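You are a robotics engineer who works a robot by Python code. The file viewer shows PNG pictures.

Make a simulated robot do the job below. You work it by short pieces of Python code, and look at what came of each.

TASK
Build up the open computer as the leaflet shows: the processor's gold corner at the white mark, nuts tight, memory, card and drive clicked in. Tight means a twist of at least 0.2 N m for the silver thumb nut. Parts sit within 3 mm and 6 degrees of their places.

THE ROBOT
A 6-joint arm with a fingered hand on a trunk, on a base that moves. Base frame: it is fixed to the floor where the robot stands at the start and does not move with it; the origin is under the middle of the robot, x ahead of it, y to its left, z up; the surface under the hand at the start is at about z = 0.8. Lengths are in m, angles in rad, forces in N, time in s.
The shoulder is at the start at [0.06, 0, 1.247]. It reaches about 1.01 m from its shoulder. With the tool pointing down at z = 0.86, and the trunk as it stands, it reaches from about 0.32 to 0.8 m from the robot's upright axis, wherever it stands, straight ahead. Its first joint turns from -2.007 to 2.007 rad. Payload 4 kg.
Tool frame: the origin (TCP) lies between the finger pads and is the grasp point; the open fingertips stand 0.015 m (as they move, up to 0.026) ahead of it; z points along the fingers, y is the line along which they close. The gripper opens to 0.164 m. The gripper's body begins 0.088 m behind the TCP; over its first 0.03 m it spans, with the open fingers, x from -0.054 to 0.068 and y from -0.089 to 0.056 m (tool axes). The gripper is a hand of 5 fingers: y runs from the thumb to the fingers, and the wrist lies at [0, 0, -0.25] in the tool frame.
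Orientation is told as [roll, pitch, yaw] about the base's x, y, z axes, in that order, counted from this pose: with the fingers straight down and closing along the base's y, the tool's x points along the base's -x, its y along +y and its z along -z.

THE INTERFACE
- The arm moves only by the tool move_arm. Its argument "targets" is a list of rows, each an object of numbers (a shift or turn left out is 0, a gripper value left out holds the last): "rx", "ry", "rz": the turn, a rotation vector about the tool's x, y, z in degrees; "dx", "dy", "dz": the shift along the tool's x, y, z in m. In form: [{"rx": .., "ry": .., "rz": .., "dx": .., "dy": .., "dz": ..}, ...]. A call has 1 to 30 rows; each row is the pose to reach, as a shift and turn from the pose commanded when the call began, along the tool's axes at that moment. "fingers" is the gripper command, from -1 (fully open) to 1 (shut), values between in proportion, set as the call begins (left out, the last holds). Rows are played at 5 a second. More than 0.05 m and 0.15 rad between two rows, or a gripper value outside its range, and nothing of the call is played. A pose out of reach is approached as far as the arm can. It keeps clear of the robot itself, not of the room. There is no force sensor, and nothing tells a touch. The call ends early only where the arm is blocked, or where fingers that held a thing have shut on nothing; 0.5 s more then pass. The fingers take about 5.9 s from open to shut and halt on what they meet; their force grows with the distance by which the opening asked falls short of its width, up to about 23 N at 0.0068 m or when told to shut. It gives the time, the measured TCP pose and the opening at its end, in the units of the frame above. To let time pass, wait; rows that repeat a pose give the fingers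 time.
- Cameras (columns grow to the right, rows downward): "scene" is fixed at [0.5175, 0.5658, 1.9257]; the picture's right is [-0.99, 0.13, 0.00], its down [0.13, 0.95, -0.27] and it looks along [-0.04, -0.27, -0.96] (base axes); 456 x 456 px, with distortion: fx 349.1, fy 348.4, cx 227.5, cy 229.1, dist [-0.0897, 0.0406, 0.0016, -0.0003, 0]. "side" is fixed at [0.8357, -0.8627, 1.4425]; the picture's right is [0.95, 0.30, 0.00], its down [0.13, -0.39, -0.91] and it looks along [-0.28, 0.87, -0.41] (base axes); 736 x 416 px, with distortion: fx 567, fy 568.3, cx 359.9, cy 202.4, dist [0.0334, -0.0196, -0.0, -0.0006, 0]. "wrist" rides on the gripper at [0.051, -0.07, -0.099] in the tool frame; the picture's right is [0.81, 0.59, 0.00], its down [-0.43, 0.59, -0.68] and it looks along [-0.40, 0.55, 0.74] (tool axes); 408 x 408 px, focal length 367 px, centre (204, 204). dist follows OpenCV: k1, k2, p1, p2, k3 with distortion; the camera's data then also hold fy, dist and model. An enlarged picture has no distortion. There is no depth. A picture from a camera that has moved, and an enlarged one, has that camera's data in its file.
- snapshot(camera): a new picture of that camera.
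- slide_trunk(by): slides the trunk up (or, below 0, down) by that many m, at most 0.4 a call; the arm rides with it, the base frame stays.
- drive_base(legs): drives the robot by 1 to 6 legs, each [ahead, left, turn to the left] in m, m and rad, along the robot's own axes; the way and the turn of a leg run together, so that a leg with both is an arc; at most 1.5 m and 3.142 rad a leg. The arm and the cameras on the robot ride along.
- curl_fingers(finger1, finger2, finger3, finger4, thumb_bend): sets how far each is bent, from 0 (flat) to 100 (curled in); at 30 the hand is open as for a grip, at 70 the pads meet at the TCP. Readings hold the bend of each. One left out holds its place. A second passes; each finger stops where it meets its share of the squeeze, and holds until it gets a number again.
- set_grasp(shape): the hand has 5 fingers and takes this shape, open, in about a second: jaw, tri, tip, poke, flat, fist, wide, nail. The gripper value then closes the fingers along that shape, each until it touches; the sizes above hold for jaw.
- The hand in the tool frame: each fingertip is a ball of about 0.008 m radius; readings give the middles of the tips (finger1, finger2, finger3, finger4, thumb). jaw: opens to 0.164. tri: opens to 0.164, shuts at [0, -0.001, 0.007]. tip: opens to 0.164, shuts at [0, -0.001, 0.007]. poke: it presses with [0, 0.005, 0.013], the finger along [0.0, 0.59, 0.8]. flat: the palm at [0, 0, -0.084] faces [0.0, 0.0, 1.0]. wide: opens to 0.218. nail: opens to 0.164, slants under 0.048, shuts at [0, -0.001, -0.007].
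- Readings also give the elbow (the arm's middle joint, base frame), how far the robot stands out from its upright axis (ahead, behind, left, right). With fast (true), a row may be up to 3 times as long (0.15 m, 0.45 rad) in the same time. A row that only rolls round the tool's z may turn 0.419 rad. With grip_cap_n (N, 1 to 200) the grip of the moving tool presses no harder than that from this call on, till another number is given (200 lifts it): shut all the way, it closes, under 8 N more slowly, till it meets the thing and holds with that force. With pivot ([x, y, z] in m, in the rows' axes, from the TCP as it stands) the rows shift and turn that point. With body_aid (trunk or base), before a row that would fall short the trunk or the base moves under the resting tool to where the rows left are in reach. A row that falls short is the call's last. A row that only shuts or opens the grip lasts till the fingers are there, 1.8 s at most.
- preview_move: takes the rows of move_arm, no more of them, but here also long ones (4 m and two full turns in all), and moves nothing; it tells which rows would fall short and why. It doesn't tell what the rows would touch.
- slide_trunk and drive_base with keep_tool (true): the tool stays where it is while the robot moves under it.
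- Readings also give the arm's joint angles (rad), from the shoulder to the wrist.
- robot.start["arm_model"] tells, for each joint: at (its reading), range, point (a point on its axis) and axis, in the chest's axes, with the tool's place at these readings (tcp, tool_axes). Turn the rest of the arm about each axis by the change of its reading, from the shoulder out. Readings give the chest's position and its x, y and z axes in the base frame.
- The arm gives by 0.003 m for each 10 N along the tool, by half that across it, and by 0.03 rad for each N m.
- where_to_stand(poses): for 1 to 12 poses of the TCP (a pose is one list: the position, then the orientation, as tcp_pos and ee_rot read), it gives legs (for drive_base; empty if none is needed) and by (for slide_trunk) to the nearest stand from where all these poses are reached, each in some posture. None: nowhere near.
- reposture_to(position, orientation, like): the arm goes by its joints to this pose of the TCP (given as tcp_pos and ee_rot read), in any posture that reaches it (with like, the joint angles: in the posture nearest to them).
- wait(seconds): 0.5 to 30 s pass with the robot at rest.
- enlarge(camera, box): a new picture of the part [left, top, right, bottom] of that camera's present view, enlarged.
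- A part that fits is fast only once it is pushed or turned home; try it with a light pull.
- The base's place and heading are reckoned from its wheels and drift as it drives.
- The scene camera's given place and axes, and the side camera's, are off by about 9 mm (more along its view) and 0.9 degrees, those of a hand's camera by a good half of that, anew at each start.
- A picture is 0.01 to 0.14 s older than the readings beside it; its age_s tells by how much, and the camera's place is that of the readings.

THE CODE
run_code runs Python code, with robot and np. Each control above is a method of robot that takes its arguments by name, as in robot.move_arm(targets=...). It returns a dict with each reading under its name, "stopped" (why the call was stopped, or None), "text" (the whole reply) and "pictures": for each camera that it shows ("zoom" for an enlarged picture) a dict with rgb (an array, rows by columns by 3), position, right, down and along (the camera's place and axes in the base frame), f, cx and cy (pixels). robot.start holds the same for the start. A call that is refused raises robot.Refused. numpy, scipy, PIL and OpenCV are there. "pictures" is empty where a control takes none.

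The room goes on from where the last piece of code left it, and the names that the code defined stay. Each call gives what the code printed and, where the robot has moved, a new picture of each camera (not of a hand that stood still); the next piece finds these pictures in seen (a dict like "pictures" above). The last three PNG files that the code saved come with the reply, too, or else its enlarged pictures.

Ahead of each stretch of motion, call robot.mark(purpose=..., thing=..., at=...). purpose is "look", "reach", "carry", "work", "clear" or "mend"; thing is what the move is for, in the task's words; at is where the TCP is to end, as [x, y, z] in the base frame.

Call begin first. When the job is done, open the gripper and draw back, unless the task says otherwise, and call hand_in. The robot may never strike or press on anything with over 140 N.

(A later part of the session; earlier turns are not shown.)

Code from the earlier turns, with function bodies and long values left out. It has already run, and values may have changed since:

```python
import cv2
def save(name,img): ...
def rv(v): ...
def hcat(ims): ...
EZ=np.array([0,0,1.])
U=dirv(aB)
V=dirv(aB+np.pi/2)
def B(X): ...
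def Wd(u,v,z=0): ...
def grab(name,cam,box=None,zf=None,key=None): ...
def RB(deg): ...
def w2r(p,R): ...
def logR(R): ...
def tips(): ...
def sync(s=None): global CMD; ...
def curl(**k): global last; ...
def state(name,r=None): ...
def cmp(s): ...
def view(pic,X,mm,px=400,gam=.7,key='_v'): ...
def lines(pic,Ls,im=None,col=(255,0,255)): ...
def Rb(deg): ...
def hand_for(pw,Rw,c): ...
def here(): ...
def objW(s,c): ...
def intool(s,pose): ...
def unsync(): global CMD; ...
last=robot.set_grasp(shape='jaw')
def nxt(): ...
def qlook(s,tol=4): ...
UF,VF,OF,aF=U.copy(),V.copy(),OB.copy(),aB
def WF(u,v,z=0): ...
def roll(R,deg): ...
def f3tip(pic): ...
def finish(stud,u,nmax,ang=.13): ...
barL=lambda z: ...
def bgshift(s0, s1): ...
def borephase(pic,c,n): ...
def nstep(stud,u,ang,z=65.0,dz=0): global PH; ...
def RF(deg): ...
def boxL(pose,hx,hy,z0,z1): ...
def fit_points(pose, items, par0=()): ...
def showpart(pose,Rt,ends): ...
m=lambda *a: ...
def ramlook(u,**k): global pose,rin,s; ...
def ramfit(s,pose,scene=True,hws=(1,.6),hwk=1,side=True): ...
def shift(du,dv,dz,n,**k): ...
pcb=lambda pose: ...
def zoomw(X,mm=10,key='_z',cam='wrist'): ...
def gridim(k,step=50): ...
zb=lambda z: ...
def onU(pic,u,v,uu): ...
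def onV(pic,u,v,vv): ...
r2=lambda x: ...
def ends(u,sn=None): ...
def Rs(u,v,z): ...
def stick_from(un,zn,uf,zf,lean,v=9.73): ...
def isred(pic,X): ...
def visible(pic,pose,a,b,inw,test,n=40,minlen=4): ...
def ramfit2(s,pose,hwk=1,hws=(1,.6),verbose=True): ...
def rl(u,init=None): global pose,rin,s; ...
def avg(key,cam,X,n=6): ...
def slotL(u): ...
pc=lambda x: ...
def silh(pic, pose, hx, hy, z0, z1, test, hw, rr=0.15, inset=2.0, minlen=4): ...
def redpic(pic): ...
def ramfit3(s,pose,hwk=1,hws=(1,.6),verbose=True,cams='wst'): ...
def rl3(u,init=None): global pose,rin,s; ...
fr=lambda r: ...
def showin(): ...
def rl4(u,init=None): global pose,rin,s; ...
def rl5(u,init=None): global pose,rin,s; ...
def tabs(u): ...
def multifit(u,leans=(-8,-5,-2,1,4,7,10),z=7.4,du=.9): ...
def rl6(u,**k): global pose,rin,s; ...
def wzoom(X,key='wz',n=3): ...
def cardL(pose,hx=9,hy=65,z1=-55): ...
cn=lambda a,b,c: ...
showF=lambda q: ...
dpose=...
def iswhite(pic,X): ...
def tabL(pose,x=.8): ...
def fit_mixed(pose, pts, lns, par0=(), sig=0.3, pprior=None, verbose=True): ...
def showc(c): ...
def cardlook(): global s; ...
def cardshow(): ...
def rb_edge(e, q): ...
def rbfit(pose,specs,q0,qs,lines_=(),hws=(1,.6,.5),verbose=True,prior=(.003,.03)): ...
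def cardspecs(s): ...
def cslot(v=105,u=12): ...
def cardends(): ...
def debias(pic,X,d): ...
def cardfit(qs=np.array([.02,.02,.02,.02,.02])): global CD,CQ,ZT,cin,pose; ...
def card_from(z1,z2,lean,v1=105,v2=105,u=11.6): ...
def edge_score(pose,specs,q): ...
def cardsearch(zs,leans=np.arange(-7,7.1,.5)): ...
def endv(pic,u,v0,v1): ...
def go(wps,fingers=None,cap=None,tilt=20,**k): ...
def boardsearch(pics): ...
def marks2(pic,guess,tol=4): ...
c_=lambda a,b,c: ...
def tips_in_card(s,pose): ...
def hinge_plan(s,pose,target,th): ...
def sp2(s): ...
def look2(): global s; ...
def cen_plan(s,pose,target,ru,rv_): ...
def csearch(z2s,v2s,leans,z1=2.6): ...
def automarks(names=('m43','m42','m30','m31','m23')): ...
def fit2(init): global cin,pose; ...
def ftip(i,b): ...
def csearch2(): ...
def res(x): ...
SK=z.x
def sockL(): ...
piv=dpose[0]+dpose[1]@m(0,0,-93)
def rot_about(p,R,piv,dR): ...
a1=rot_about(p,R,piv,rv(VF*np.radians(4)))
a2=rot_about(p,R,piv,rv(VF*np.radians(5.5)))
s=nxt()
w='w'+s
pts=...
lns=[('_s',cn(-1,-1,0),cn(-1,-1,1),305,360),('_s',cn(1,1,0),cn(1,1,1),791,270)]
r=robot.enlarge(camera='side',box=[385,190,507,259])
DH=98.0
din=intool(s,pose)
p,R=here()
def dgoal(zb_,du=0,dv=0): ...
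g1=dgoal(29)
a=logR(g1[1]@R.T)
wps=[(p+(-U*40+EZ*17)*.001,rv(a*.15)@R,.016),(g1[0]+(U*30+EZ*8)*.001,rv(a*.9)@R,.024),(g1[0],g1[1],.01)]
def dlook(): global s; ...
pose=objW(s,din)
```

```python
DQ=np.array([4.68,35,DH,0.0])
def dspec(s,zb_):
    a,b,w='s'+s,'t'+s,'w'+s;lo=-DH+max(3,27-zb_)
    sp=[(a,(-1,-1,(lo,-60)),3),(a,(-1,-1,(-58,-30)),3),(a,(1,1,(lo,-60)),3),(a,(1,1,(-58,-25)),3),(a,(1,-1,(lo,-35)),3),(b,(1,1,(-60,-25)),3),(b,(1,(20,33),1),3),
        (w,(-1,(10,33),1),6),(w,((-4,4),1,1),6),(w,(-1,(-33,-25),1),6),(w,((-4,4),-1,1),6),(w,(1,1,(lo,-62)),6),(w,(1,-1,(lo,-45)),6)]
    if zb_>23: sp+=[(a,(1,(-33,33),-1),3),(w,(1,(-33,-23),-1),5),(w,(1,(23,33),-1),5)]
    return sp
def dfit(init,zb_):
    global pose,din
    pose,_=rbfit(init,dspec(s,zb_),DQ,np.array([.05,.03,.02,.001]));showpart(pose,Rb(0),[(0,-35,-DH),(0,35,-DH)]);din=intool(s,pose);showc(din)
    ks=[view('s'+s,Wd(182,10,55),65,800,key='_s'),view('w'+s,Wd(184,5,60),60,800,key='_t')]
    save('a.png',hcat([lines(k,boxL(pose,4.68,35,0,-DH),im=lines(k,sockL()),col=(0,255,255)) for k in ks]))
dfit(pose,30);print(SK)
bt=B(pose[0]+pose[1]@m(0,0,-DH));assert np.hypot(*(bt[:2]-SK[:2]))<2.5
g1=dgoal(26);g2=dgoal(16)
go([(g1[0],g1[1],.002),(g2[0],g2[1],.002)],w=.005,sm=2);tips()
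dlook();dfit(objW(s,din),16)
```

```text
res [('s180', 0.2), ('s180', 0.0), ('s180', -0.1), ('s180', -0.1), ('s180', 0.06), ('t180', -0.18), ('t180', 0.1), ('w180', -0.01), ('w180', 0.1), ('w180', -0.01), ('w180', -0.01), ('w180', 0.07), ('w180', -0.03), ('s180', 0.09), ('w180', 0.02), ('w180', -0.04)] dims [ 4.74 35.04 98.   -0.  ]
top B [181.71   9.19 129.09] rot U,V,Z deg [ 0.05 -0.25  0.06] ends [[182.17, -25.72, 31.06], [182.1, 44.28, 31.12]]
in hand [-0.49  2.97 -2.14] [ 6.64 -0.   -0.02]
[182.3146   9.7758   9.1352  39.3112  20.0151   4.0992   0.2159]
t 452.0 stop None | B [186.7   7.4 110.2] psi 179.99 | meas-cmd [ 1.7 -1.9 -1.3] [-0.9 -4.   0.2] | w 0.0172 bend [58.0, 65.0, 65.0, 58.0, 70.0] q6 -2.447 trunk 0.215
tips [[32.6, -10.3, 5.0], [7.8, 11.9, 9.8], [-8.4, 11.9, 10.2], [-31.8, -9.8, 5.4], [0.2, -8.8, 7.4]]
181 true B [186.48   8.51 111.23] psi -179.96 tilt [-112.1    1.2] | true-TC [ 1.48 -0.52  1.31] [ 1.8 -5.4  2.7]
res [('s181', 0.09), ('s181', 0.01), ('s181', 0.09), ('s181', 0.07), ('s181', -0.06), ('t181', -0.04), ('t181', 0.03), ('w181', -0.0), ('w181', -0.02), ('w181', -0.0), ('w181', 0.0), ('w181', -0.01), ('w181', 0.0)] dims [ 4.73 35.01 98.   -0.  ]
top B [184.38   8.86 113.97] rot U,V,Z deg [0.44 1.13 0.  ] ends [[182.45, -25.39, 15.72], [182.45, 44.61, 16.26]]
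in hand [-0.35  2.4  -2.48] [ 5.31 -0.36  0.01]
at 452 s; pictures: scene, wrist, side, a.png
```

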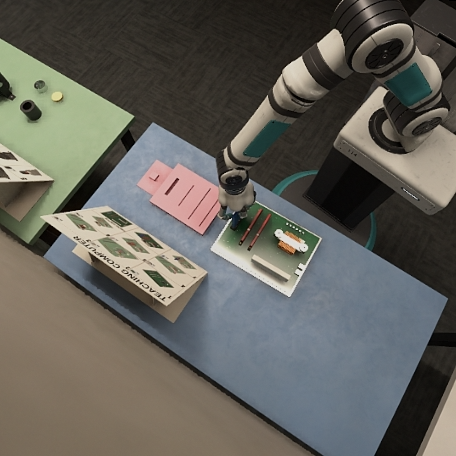

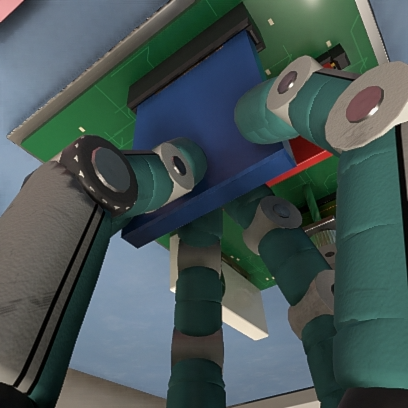

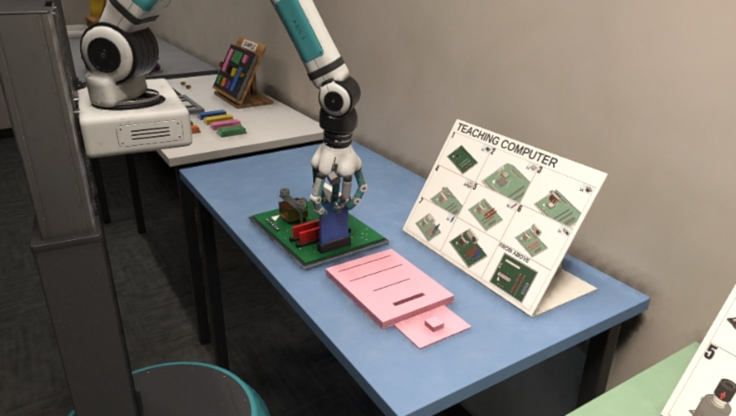

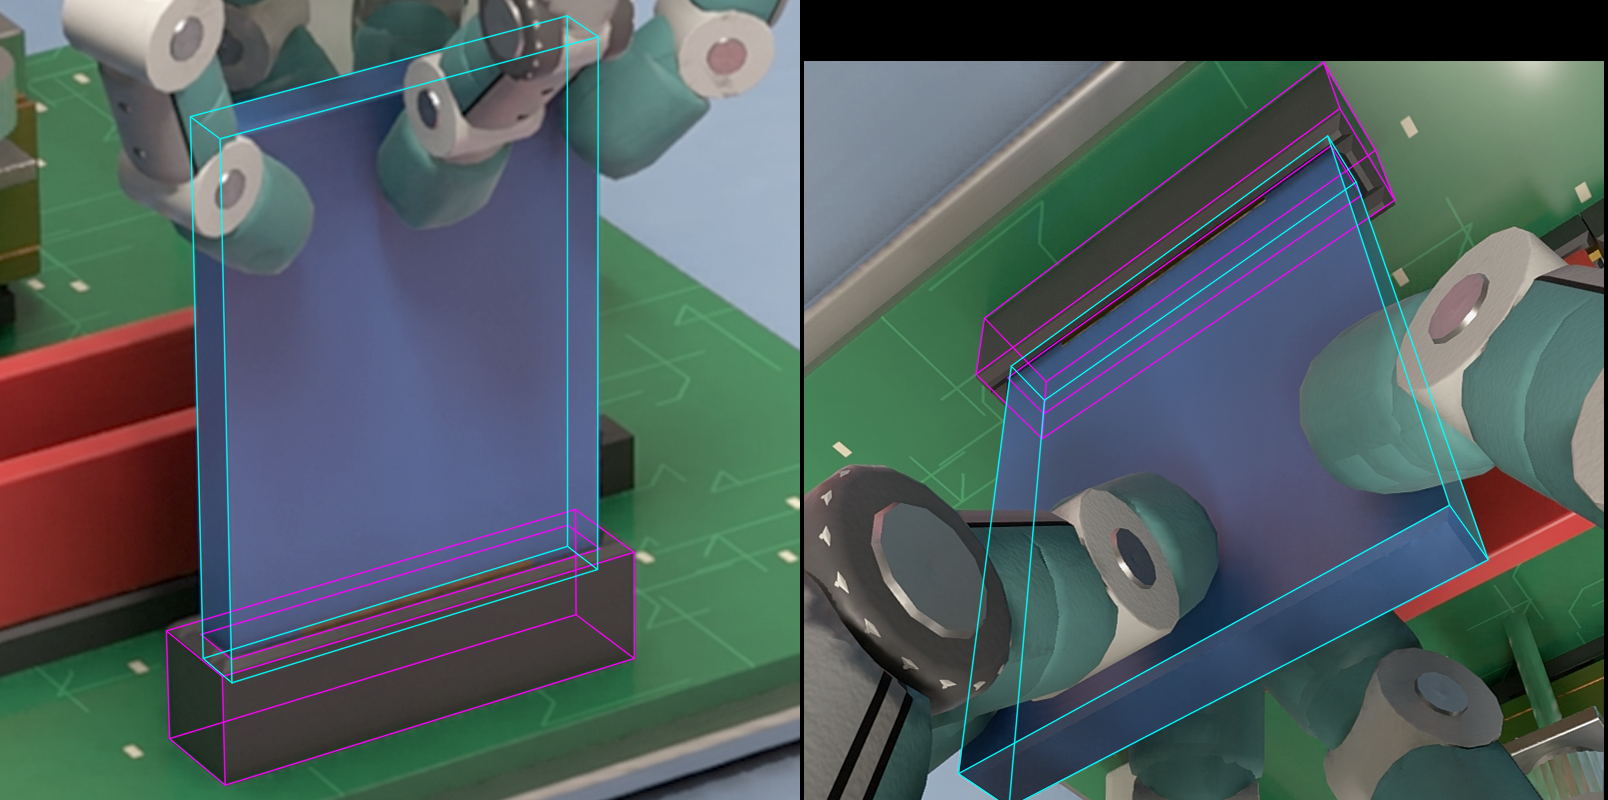

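```python
p,R=here();dl=(-U*1.6+V*.9)*.001
robot.mark(purpose='work',thing='drive',at=list(map(float,w2r(p+dl-EZ*.013,R)[0])))
go([(p+dl-EZ*.003,R,.0015),(p+dl-EZ*.0145,R,.002)],sm=2);tips()
def dsearch(zs):
    c=[(edge_score(q,dspec(s,5),DQ),z,l) for z in zs for l in np.arange(-3,3.1,.5) for q in [drive_from(z,l)]];b=max(c);print(np.round(b,2));return drive_from(*b[1:])
def drive_from(z,l): R=rv(V*np.radians(l))@Rb(0);return Wd(SK[0],SK[1],12)+R@m(0,0,z+DH-12),R
dlook();dfit(dsearch(np.arange(1,14,.5)),5)
```

```text
t 454.2 stop None | B [183.5   9.8  98.2] psi -180.00 | meas-cmd [-1.4  0.4  1.5] [-0.2 -2.3 -0.7] | w 0.0172 bend [58.0, 65.0, 65.0, 58.0, 70.0] q6 -2.447 trunk 0.215
tips [[32.6, -10.3, 5.0], [7.8, 11.9, 9.8], [-8.4, 11.9, 10.2], [-31.8, -9.8, 5.4], [0.2, -8.1, 7.2]]
182 true B [183.85   9.63  98.57] psi -179.96 tilt [-110.5    1.5] | true-TC [ 0.51 -0.29  3.15] [ 2.1 -6.9  2.6]
[8.57 4.5  0.  ]
res [('s182', 0.12), ('s182', 0.06), ('s182', 0.08), ('s182', 0.01), ('s182', -0.06), ('t182', -0.05), ('t182', 0.0), ('w182', 0.0), ('w182', -0.02), ('w182', 0.01), ('w182', -0.02), ('w182', -0.01), ('w182', -0.0)] dims [ 4.72 35.   98.   -0.  ]
top B [181.28  10.04 101.76] rot U,V,Z deg [-0.07 -0.53 -0.02] ends [[182.17, -25.08, 3.8], [182.19, 44.92, 3.72]]
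in hand [-0.41  2.91 -2.88] [6.88 0.15 0.06]
at 454 s; pictures: scene, wrist, side, a.png
```

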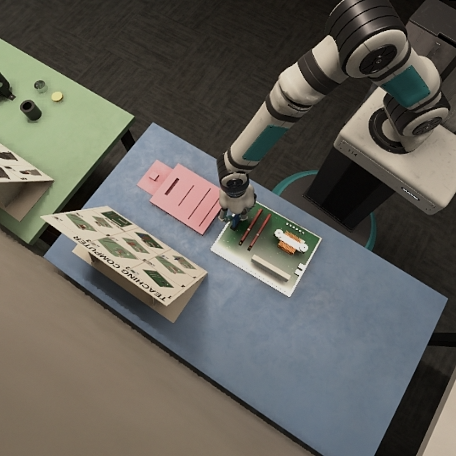

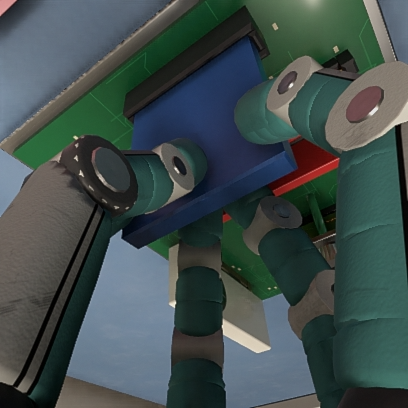

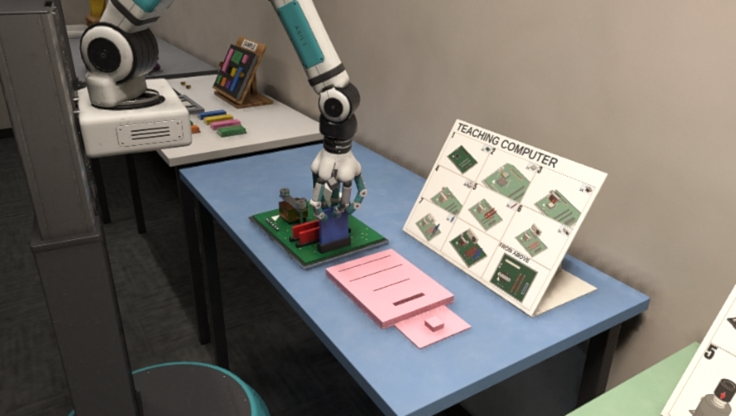

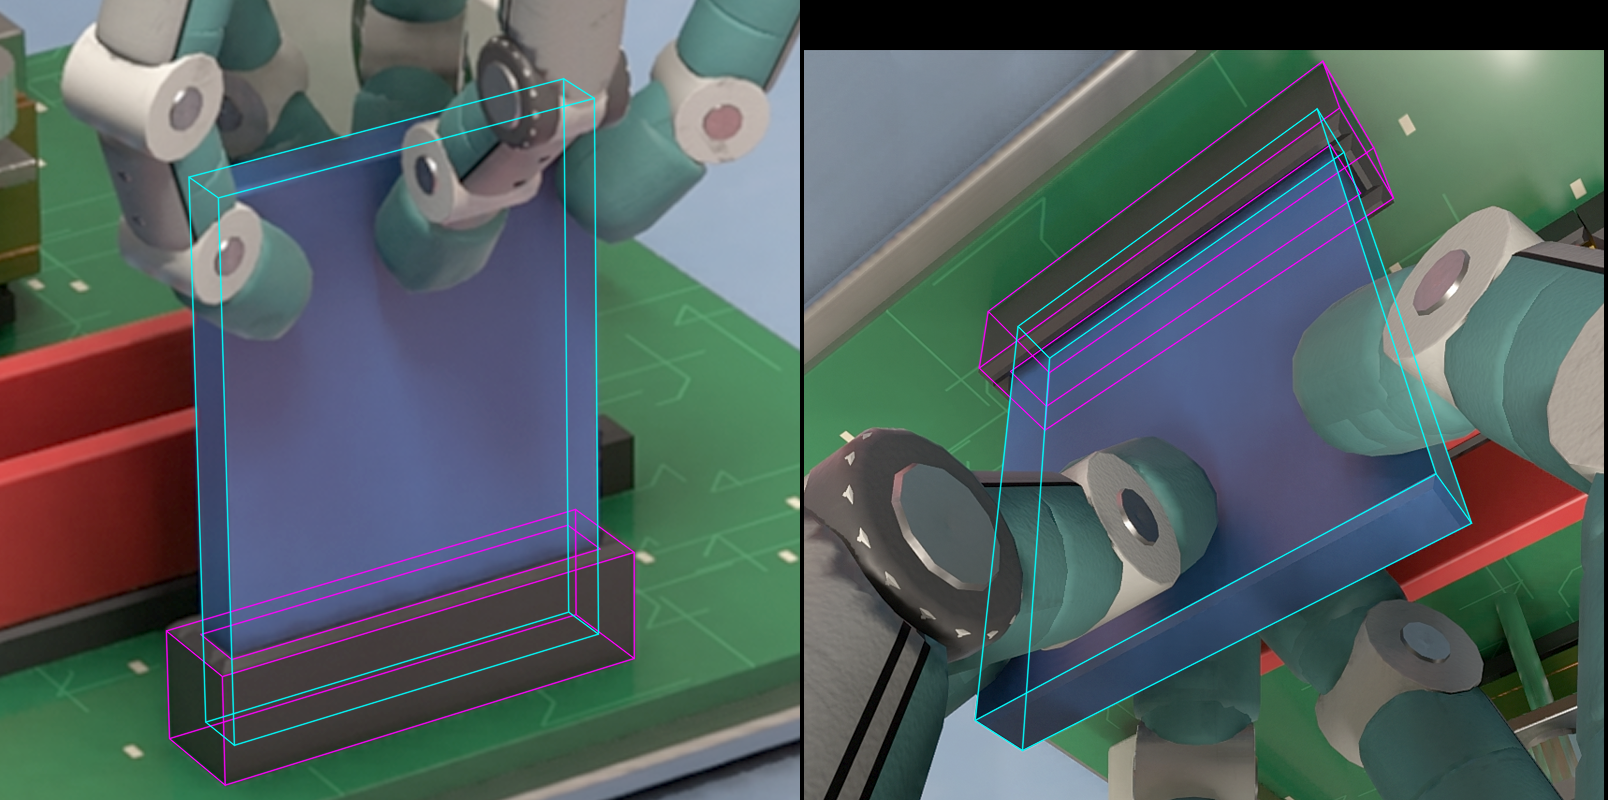

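```python
p,R=here();p1=p+(U*.5-V*.2-EZ*6)*.001
go([(p1,R,.0015)],sm=2);tips()
dlook();dfit(dsearch(np.arange(0,6,.5)),5)
```

```text
t 455.9 stop None | B [183.6  10.3  93.1] psi -180.00 | meas-cmd [-0.8  0.9  0.5] [-0.6  2.2 -0.6] | w 0.0224 bend [55.0, 65.0, 66.0, 57.0, 69.0] q6 -2.454 trunk 0.215
tips [[37.3, -11.8, 6.2], [7.1, 12.2, 10.2], [-7.0, 12.4, 9.9], [-33.0, -12.2, 5.6], [-0.4, -8.8, 5.7]]
183 true B [183.92  10.28  93.  ] psi -179.92 tilt [-112.7    1. ] | true-TC [0.12 0.57 3.57] [ 1.6 -4.7  3.2]
[8.58 4.   0.  ]
res [('s183', 0.04), ('s183', 0.03), ('s183', 0.06), ('s183', 0.05), ('s183', -0.08), ('t183', -0.14), ('t183', 0.32), ('w183', 0.0), ('w183', -0.05), ('w183', 0.02), ('w183', -0.03), ('w183', -0.03), ('w183', -0.01)] dims [ 4.78 34.99 98.   -0.  ]
top B [182.13   9.85 101.44] rot U,V,Z deg [ 0.11  0.1  -0.03] ends [[181.94, -24.95, 3.37], [181.97, 45.05, 3.51]]
in hand [ 0.41  2.73 -8.18] [ 6.37 -0.05  0.09]
at 456 s; pictures: scene, wrist, side, a.png
```

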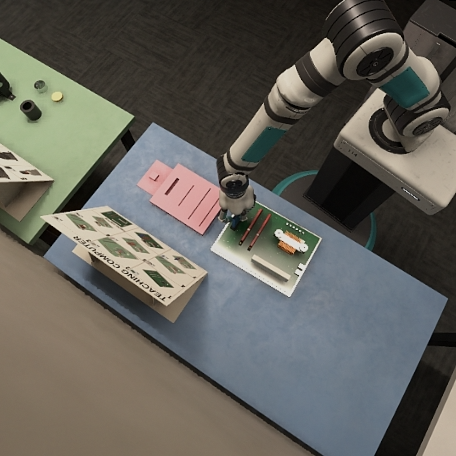

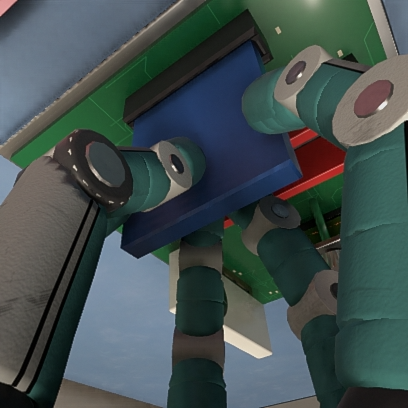

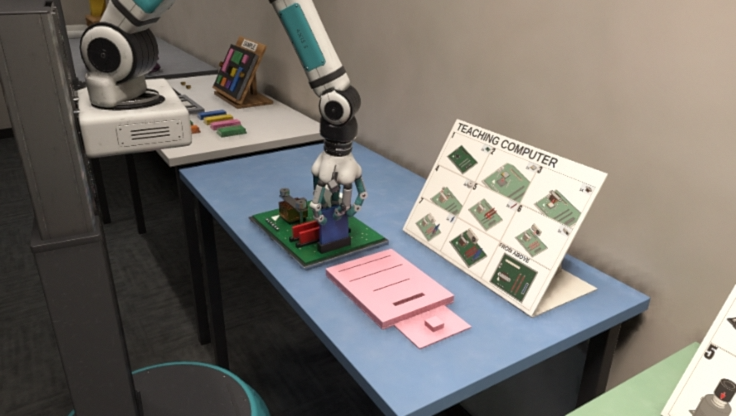

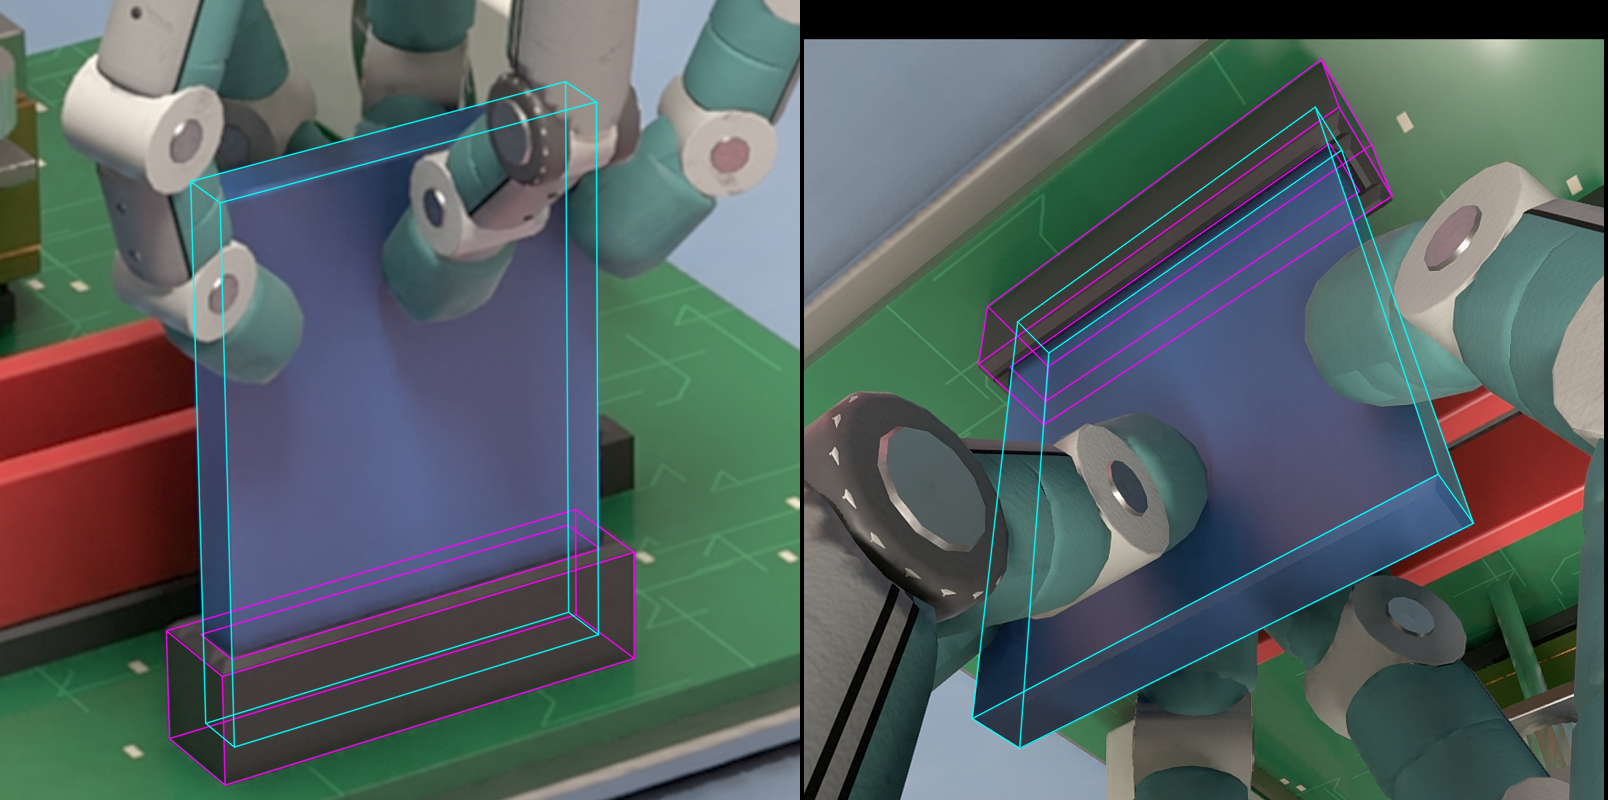

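```python
OFF=[.6,-.1,1.4]
robot.mark(purpose='reach',thing='drive',at=list(map(float,w2r(Wd(183,11.5,127),RB(180))[0])))
curl(finger1=50,finger4=50,finger2=60,finger3=60,thumb_bend=63)
assert last['bend'][0]<53 and last['bend'][1]<63 and last['bend'][2]<63 and last['bend'][4]<66
unsync();p,R=here();a=logR(RB(180)@R.T)
go([(Wd(184.3,9.8,118),rv(a*.6)@R,.008),(Wd(183.5,10.5,128),RB(180),.006)],sm=2)
go([(Wd(183,11.5,127),RB(180),.0003)],fingers=1,sm=2);tips()
def dspec2(s):
    a,b,w='s'+s,'t'+s,'w'+s;lo=-DH+24
    return [(a,(-1,-1,(lo,-40)),3),(a,(-1,-1,(-38,-3)),3),(a,(1,1,(lo,-40)),3),(a,(1,1,(-38,-3)),3),(a,(1,-1,(lo,-5)),3),(a,(-1,(-33,-22),1),3),(b,(1,1,(-60,-25)),3),
        (w,((-4,4),1,1),6),(w,(-1,(25,33),1),6),(w,(1,1,(lo,-62)),6),(w,(1,-1,(lo,-45)),6)]
dlook()
def dshow():
    ks=[view('s'+s,Wd(182,10,65),62,900,key='_s'),view('w'+s,Wd(184,5,75),55,900,key='_t')]
    save('a.png',hcat([lines(k,boxL(pose,4.7,35,0,-DH),col=(0,255,255)) for k in ks]))
dshow()
```

```text
t 457.2 stop None | B [184.8  10.1  90.2] psi -180.00 | meas-cmd [ 0.9 -0.2 -2.8] [-0.1 -2.  -1.3] | w 0.0316 bend [50.0, 60.0, 60.0, 50.0, 62.0] q6 -2.452 trunk 0.215
tips [[46.9, -14.4, 6.6], [17.4, 22.4, 6.5], [-17.7, 23.3, 7.6], [-47.2, -14.7, 6.4], [-0.2, -21.6, 6.4]]
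t 458.8 stop None | B [184.   11.  127.4] psi 180.00 | meas-cmd [ 0.5  0.5 -0.6] [-3.   0.9 -0.1] | w 0.0316 bend [50.0, 60.0, 60.0, 50.0, 63.0] q6 -2.25 trunk 0.215
t 462.3 stop None | B [182.9  12.4 126.8] psi 180.00 | meas-cmd [-0.1  0.9 -0.2] [-4.   0.9 -0.1] | w 0.0 bend [64.0, 66.0, 65.0, 66.0, 70.0] q6 -2.246 trunk 0.215
tips [[10.1, -3.6, 11.4], [4.8, 7.0, 11.9], [-6.7, 6.3, 11.2], [-11.8, -5.0, 8.7], [-0.6, -5.7, 8.4]]
184 true B [183.42  11.68 126.87] psi -179.99 tilt [-1.6 -2.7] | true-TC [1.02 0.08 1.27] [-2.7  1.6  0.2]
at 463 s; pictures: scene, wrist, side, a.png
```

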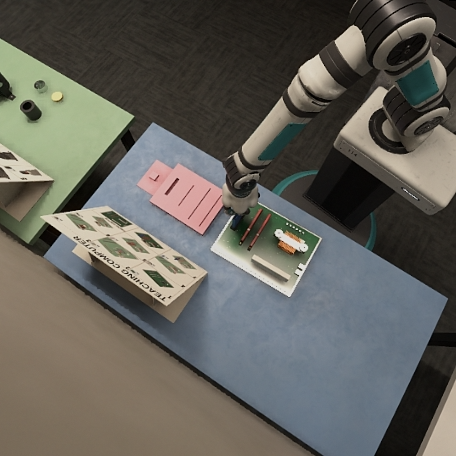

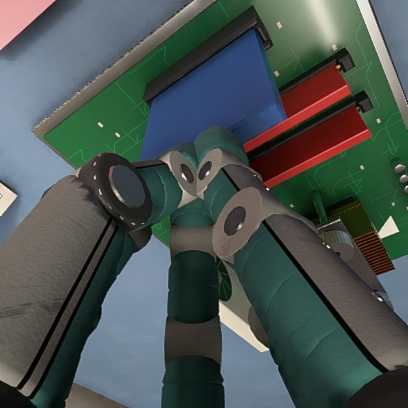

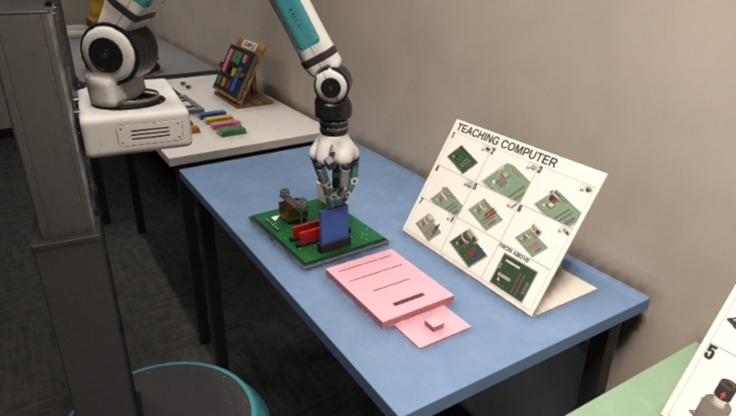

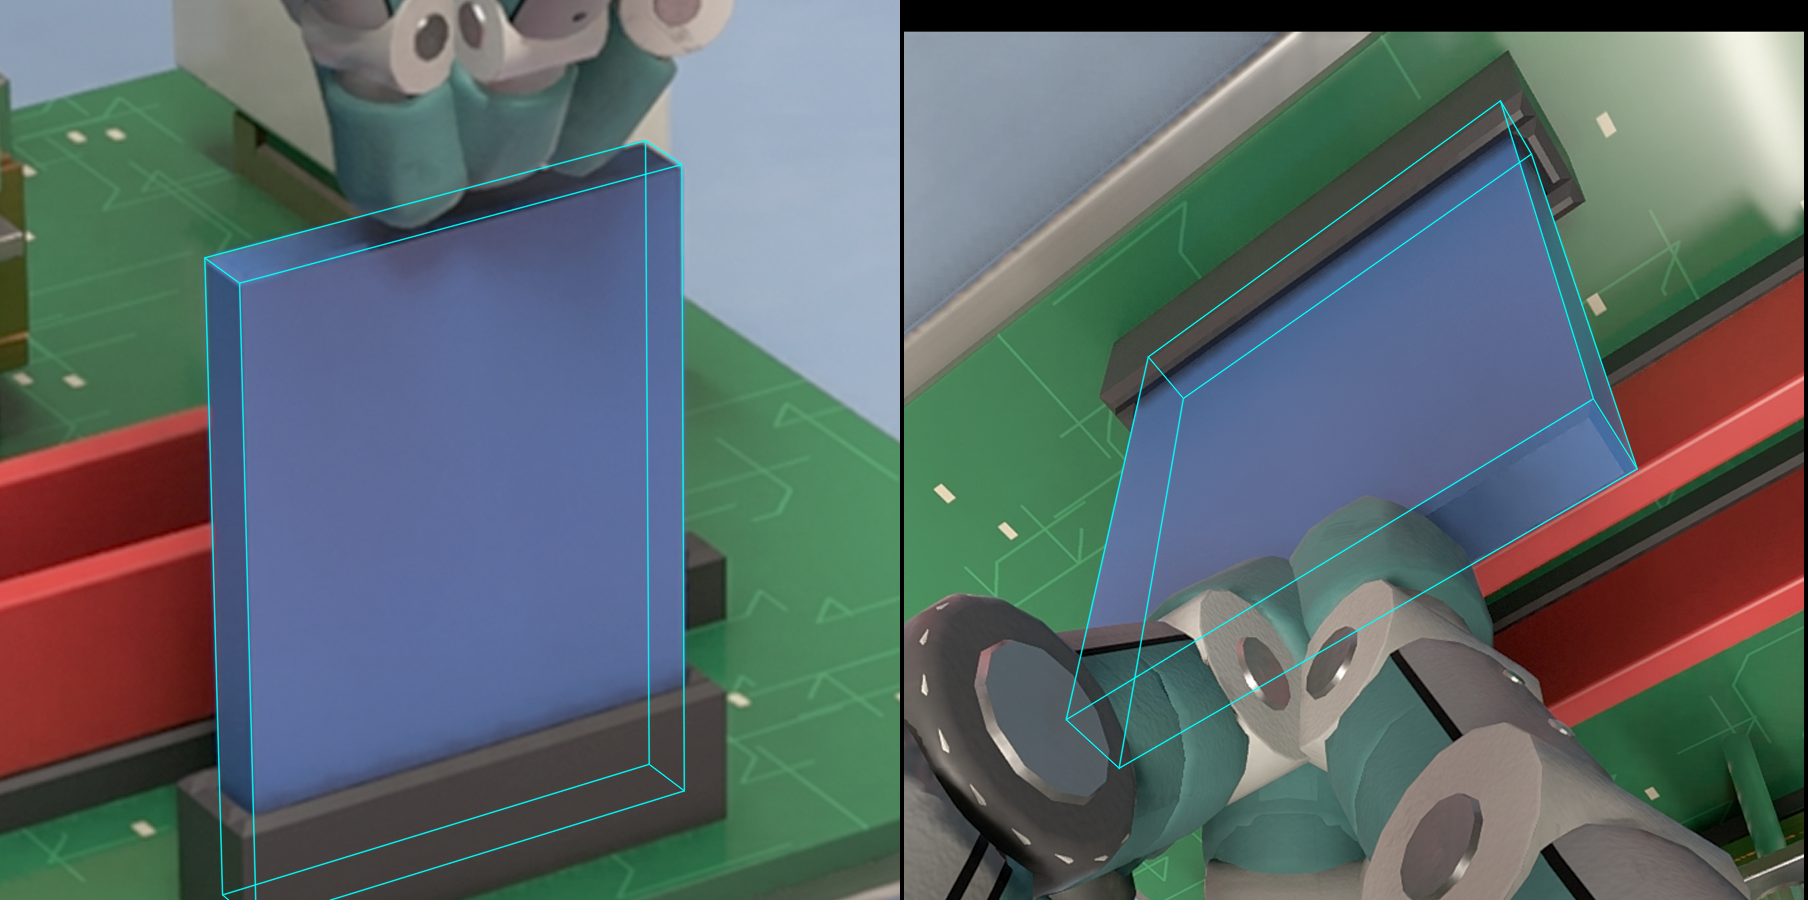

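```python
def dspec2(s):
    a,b,w='s'+s,'t'+s,'w'+s;lo=-DH+25
    return [(a,(-1,-1,(lo,-40)),3),(a,(-1,-1,(-38,-3)),3),(a,(1,1,(lo,-40)),3),(a,(1,1,(-38,-3)),3),(a,(1,-1,(lo,-5)),3),(a,(-1,(-33,-22),1),3),(a,((-4,4),1,1),3),
        (w,((-4,4),-1,1),5),(w,(-1,(-33,-22),1),6),(w,(1,1,(lo,-25)),6),(w,(1,-1,(lo,-40)),6),(w,(1,-1,(-38,-3)),6)]
def dfit2():
    global pose,din
    c=[(edge_score(drive_from(z,l),dspec2(s),DQ),z,l) for z in np.arange(0,6,.4) for l in np.arange(-3,3.1,.25)];b=max(c);print(np.round(b,2))
    pose,_=rbfit(drive_from(*b[1:]),dspec2(s),np.array([4.74,35,DH,0]),np.array([.02,.02,.02,.001]));showpart(pose,Rb(0),[(0,-35,-DH),(0,35,-DH)]);din=intool(s,pose);showc(din);dshow()
dfit2()
p,R=here();p1=Wd(183.4,11.3,111.5)
robot.mark(purpose='work',thing='drive',at=list(map(float,w2r(Wd(183.4,11.3,121),R)[0])))
go([(p1,R,.002)],sm=2);tips();dlook();dfit2()
```

```text
[ 8.78  3.2  -0.25]
res [('s184', 0.09), ('s184', -0.01), ('s184', 0.04), ('s184', 0.06), ('s184', -0.04), ('s184', 0.2), ('s184', -0.2), ('w184', 0.02), ('w184', 0.0), ('w184', 0.0), ('w184', -0.01), ('w184', -0.01)] dims [ 4.75 35.   98.   -0.  ]
top B [181.92  10.04 101.06] rot U,V,Z deg [-0.01 -0.05 -0.04] ends [[181.98, -24.98, 3.07], [182.03, 45.02, 3.05]]
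in hand [ 1.56  1.46 25.81] [ 0.14 -0.14  0.05]
t 465.1 stop None | B [183.3  11.5 123.6] psi -179.89 | meas-cmd [-0.1  0.2 12.1] [-2.2 -4.6  1.7] | w 0.0025 bend [64.0, 67.0, 67.0, 67.0, 68.0] q6 -2.238 trunk 0.215
tips [[9.0, -3.3, 11.6], [2.6, 7.4, 10.5], [-9.3, 6.1, 9.9], [-12.9, -4.9, 6.8], [0.0, -7.7, 4.1]]
185 true B [184.    11.4  122.55] psi -179.88 tilt [ 2.  -5.6] | true-TC [ 1.59  0.15 12.32] [-5.6 -2.1  2.2]
[ 8.69  3.2  -0.25]
res [('s185', 0.07), ('s185', -0.0), ('s185', 0.06), ('s185', 0.06), ('s185', -0.06), ('s185', 0.2), ('s185', -0.22), ('w185', 0.03), ('w185', 0.01), ('w185', -0.01), ('w185', -0.01), ('w185', 0.0)] dims [ 4.75 35.   98.   -0.  ]
top B [181.95  10.05 101.07] rot U,V,Z deg [-0.02 -0.02 -0.04] ends [[181.96, -24.99, 3.09], [182.01, 45.01, 3.06]]
in hand [ 1.23  2.1  21.48] [-0.09 -0.3   0.16]
at 465 s; pictures: scene, wrist, side, a.png
```

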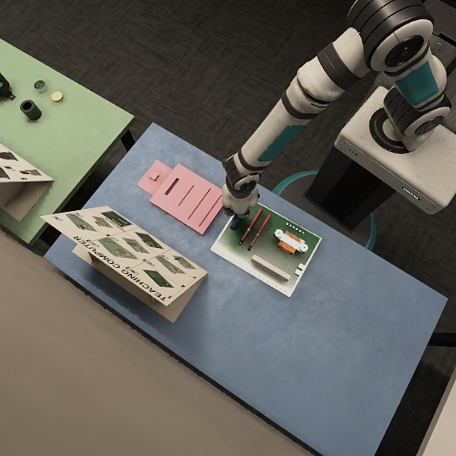

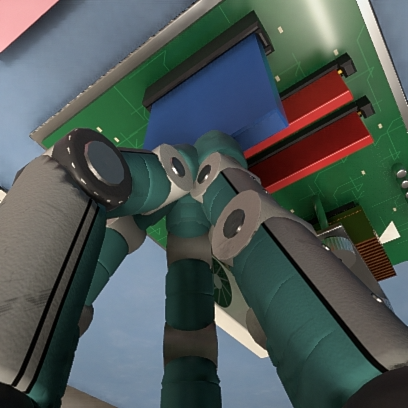

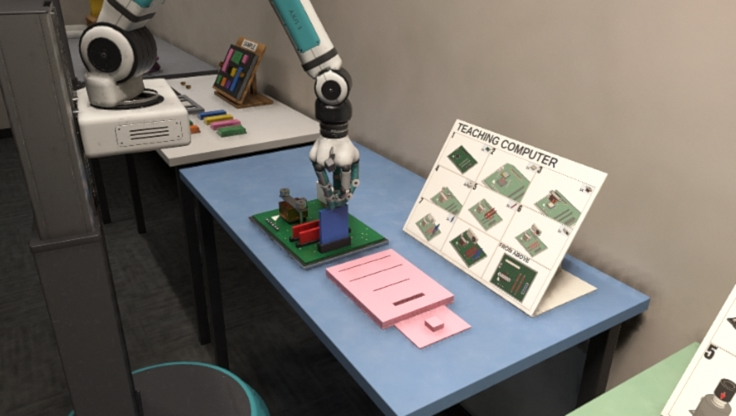

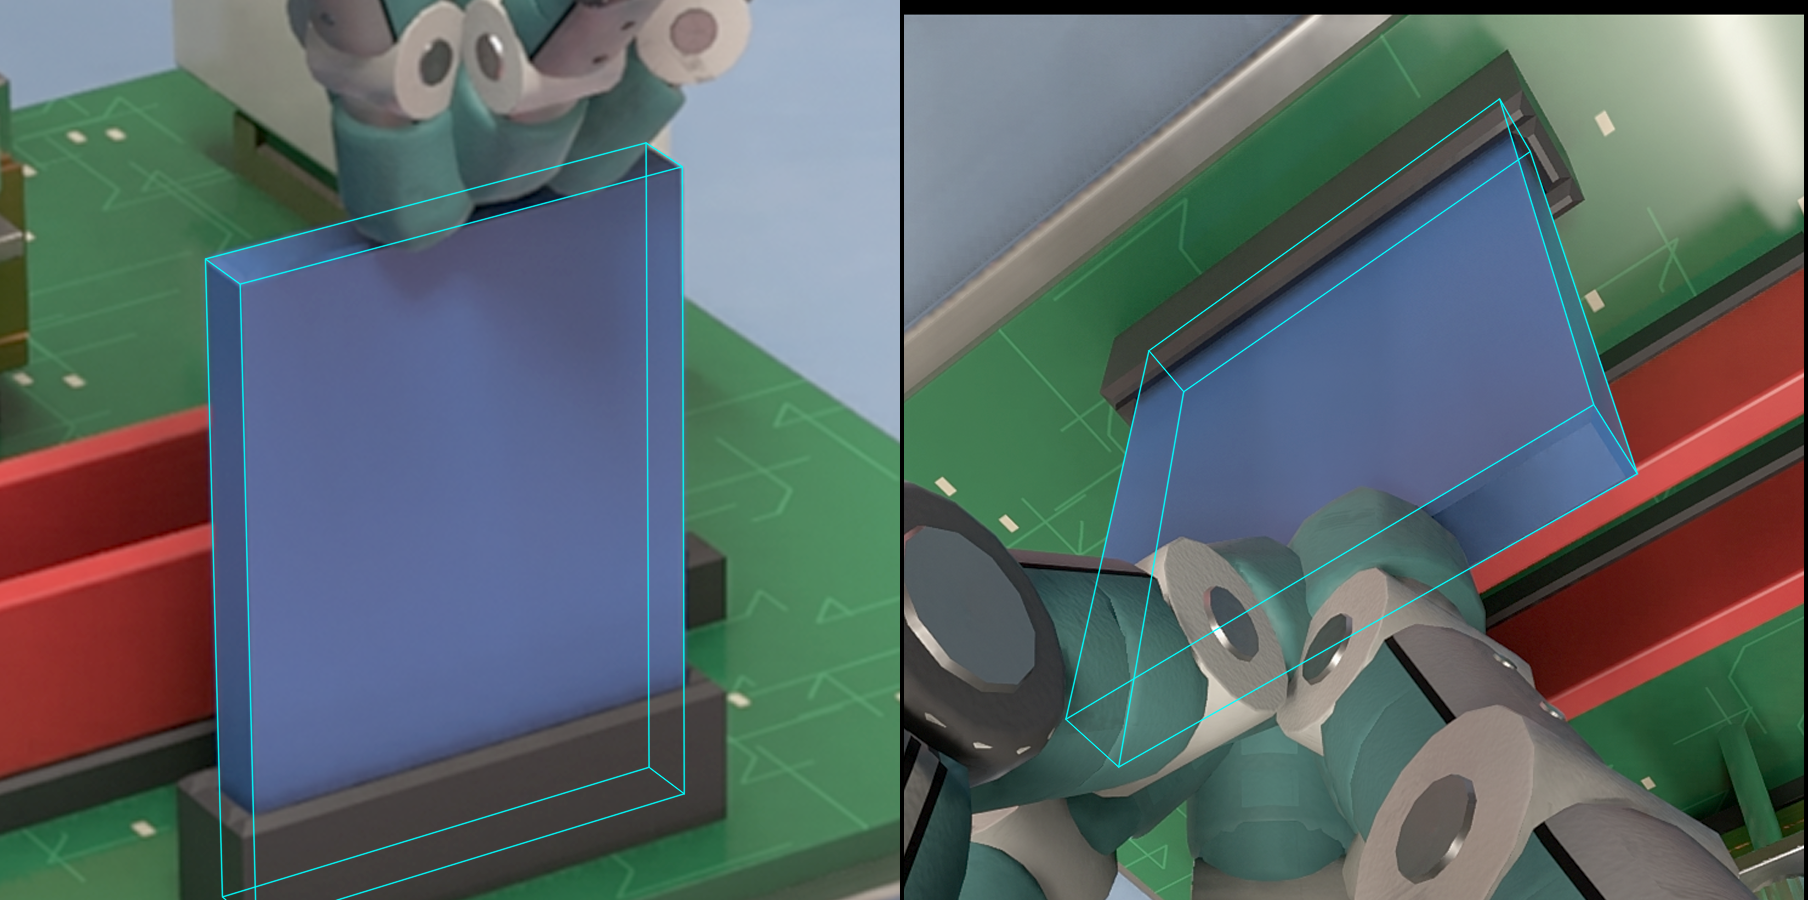

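```python
OFF=[1.0,0.1,1.3];unsync()
robot.mark(purpose='reach',thing='drive',at=list(map(float,w2r(Wd(185,10,98),RB(180))[0])))
go([(Wd(183.6,11.3,126),RB(180),.004)],sm=1.5)
go([(Wd(184.5,10,125),RB(180),.0004)],fingers=fr(25),sm=2);tips()
curl(finger1=50,finger4=50,finger2=62,finger3=62,thumb_bend=64)
T=np.array(last['fingertips'])*1000;assert T[0,0]>42 and T[3,0]<-42 and T[1,1]>17.5 and T[2,1]>17.5 and T[4,1]<-16
go([(Wd(184.5,10,108),RB(180),.007),(Wd(185,10,98),RB(180),.005)],sm=2)
curl(finger1=57.5,finger4=57.5,finger2=70.5,finger3=70.5,thumb_bend=70.3)
dlook();dfit(dsearch(np.arange(1,6,.5)),5)
```

```text
t 466.6 stop None | B [185.   12.3 125.7] psi 180.00 | meas-cmd [ 1.4  1.  -0.3] [-2.9 -1.1 -0.1] | w 0.0073 bend [64.0, 68.0, 66.0, 64.0, 67.0] q6 -2.248 trunk 0.215
t 469.4 stop None | B [183.7   8.9 124.8] psi 180.00 | meas-cmd [-0.8 -1.1 -0.2] [-2.9 -1.1 -0.1] | w 0.0346 bend [61.0, 62.0, 62.0, 62.0, 61.0] q6 -2.251 trunk 0.215
tips [[24.3, -5.6, 7.0], [14.1, 20.2, 6.7], [-15.8, 19.3, 7.4], [-24.2, -6.3, 7.1], [0.4, -25.2, 5.5]]
t 470.5 stop None | B [183.8   8.9 124.8] psi 180.00 | meas-cmd [-0.7 -1.1 -0.2] [-1.9 -1.  -0.1] | w 0.0313 bend [50.0, 62.0, 62.0, 51.0, 64.0] q6 -2.251 trunk 0.215
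tips [[45.7, -15.2, 6.0], [14.1, 20.2, 6.7], [-15.8, 19.3, 7.4], [-46.7, -14.8, 6.0], [-0.3, -20.2, 6.4]]
t 472.2 stop None | B [183.4  10.3  97.9] psi 180.00 | meas-cmd [-1.6  0.2 -0.1] [-2.9 -1.1 -0.1] | w 0.0324 bend [50.0, 62.0, 62.0, 50.0, 64.0] q6 -2.251 trunk 0.215
t 473.5 stop None | B [183.2  11.3 100.1] psi 180.00 | meas-cmd [-1.8  1.2  2.1] [-3.   0.9 -0.1] | w 0.0186 bend [57.0, 65.0, 65.0, 57.0, 70.0] q6 -2.253 trunk 0.215
tips [[32.6, -11.2, 6.9], [8.0, 11.6, 9.6], [-8.1, 11.8, 10.1], [-33.0, -11.5, 6.4], [0.0, -9.7, 7.4]]
186 true B [183.52  10.34  99.21] psi -179.97 tilt [-1.7 -2. ] | true-TC [-0.48  0.42  2.51] [-2.1  1.7  0.6]
[8.74 4.   0.  ]
res [('s186', 0.04), ('s186', 0.03), ('s186', 0.06), ('s186', 0.07), ('s186', -0.11), ('t186', -0.11), ('t186', 0.41), ('w186', -0.03), ('w186', -0.06), ('w186', 0.06), ('w186', 0.0), ('w186', -0.04), ('w186', -0.0)] dims [ 4.75 34.99 98.   -0.  ]
top B [182.03   9.92 101.22] rot U,V,Z deg [ 0.1   0.1  -0.15] ends [[181.78, -24.91, 3.16], [181.96, 45.09, 3.29]]
in hand [ 0.42  1.49 -2.01] [ 0.   -0.22  0.19]
at 473 s; pictures: scene, wrist, side, a.png
```

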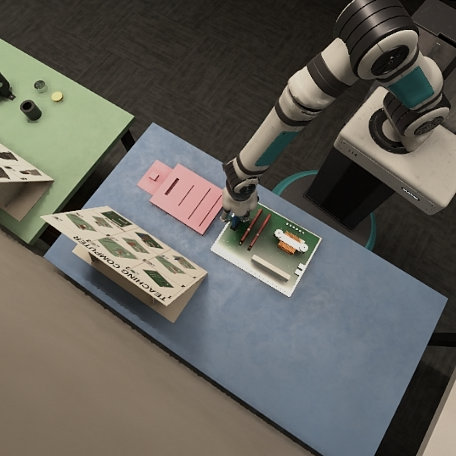

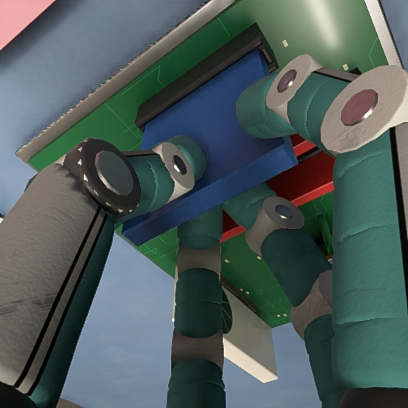

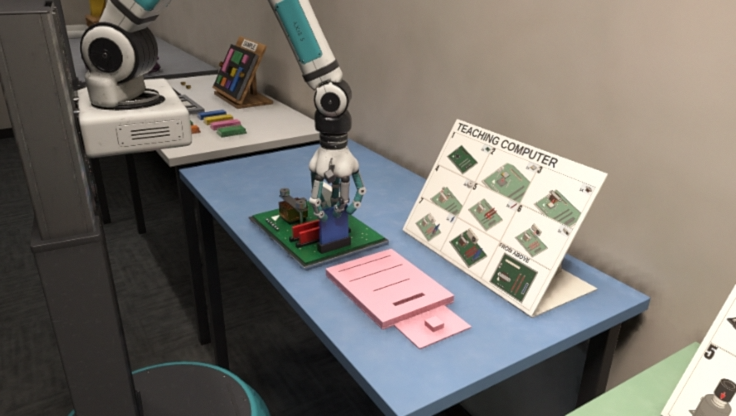

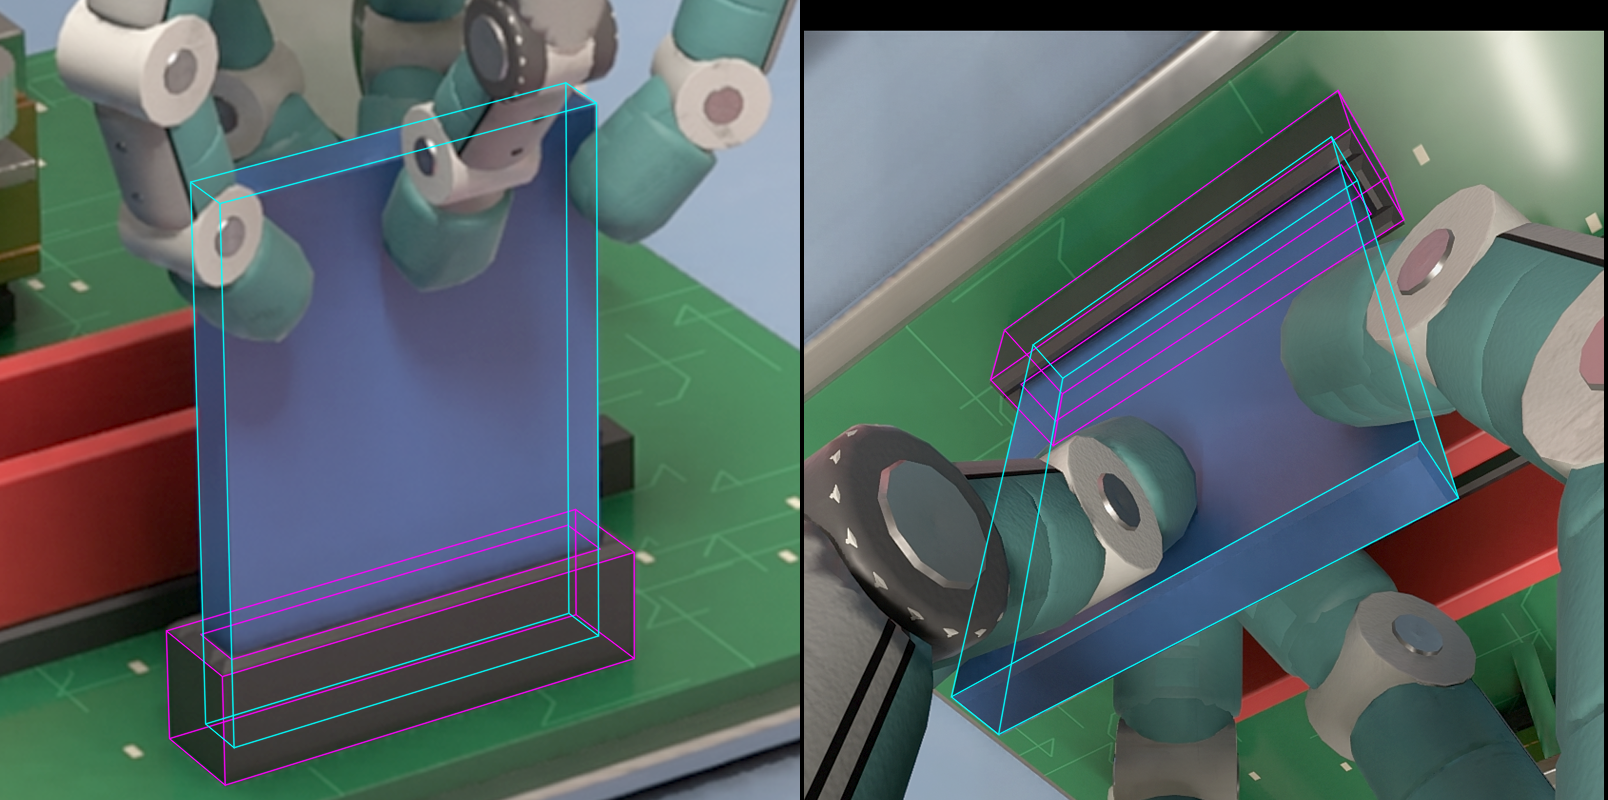

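```python
p,R=here();p1=p+(U*1.6-V*.3+EZ*3.6)*.001
robot.mark(purpose='work',thing='drive',at=list(map(float,w2r(p1,R)[0])))
go([(p1,R,.001)],sm=2);tips()
dlook();dfit(dsearch(np.arange(1,8,.5)),5)
```

```text
t 475.2 stop None | B [187.5  10.  101.6] psi 180.00 | meas-cmd [ 2.4  0.  -1.2] [ 0.1 -0.8 -0.6] | w 0.0179 bend [57.0, 65.0, 65.0, 57.0, 70.0] q6 -2.257 trunk 0.215
tips [[33.3, -10.9, 6.0], [8.0, 11.6, 9.6], [-8.1, 11.8, 10.1], [-33.2, -11.6, 5.7], [0.2, -8.6, 9.1]]
187 true B [187.22  10.34 101.77] psi 179.96 tilt [-1.  -1.8] | true-TC [1.62 0.76 1.47] [-1.8  0.9 -0.7]
[7.76 5.   3.  ]
res [('s187', -0.06), ('s187', -0.12), ('s187', 0.1), ('s187', 0.11), ('s187', -0.34), ('t187', -0.09), ('t187', -0.14), ('w187', -0.09), ('w187', -0.01), ('w187', 0.23), ('w187', 0.13), ('w187', -0.1), ('w187', 0.06)] dims [ 4.67 35.   98.   -0.  ]
top B [187.22  10.63 102.47] rot U,V,Z deg [-0.44  3.28 -0.47] ends [[181.33, -25.09, 4.91], [181.89, 44.9, 4.36]]
in hand [-0.29  0.   -0.7 ] [-3.23  0.34  0.43]
at 475 s; pictures: scene, wrist, side, a.png
```

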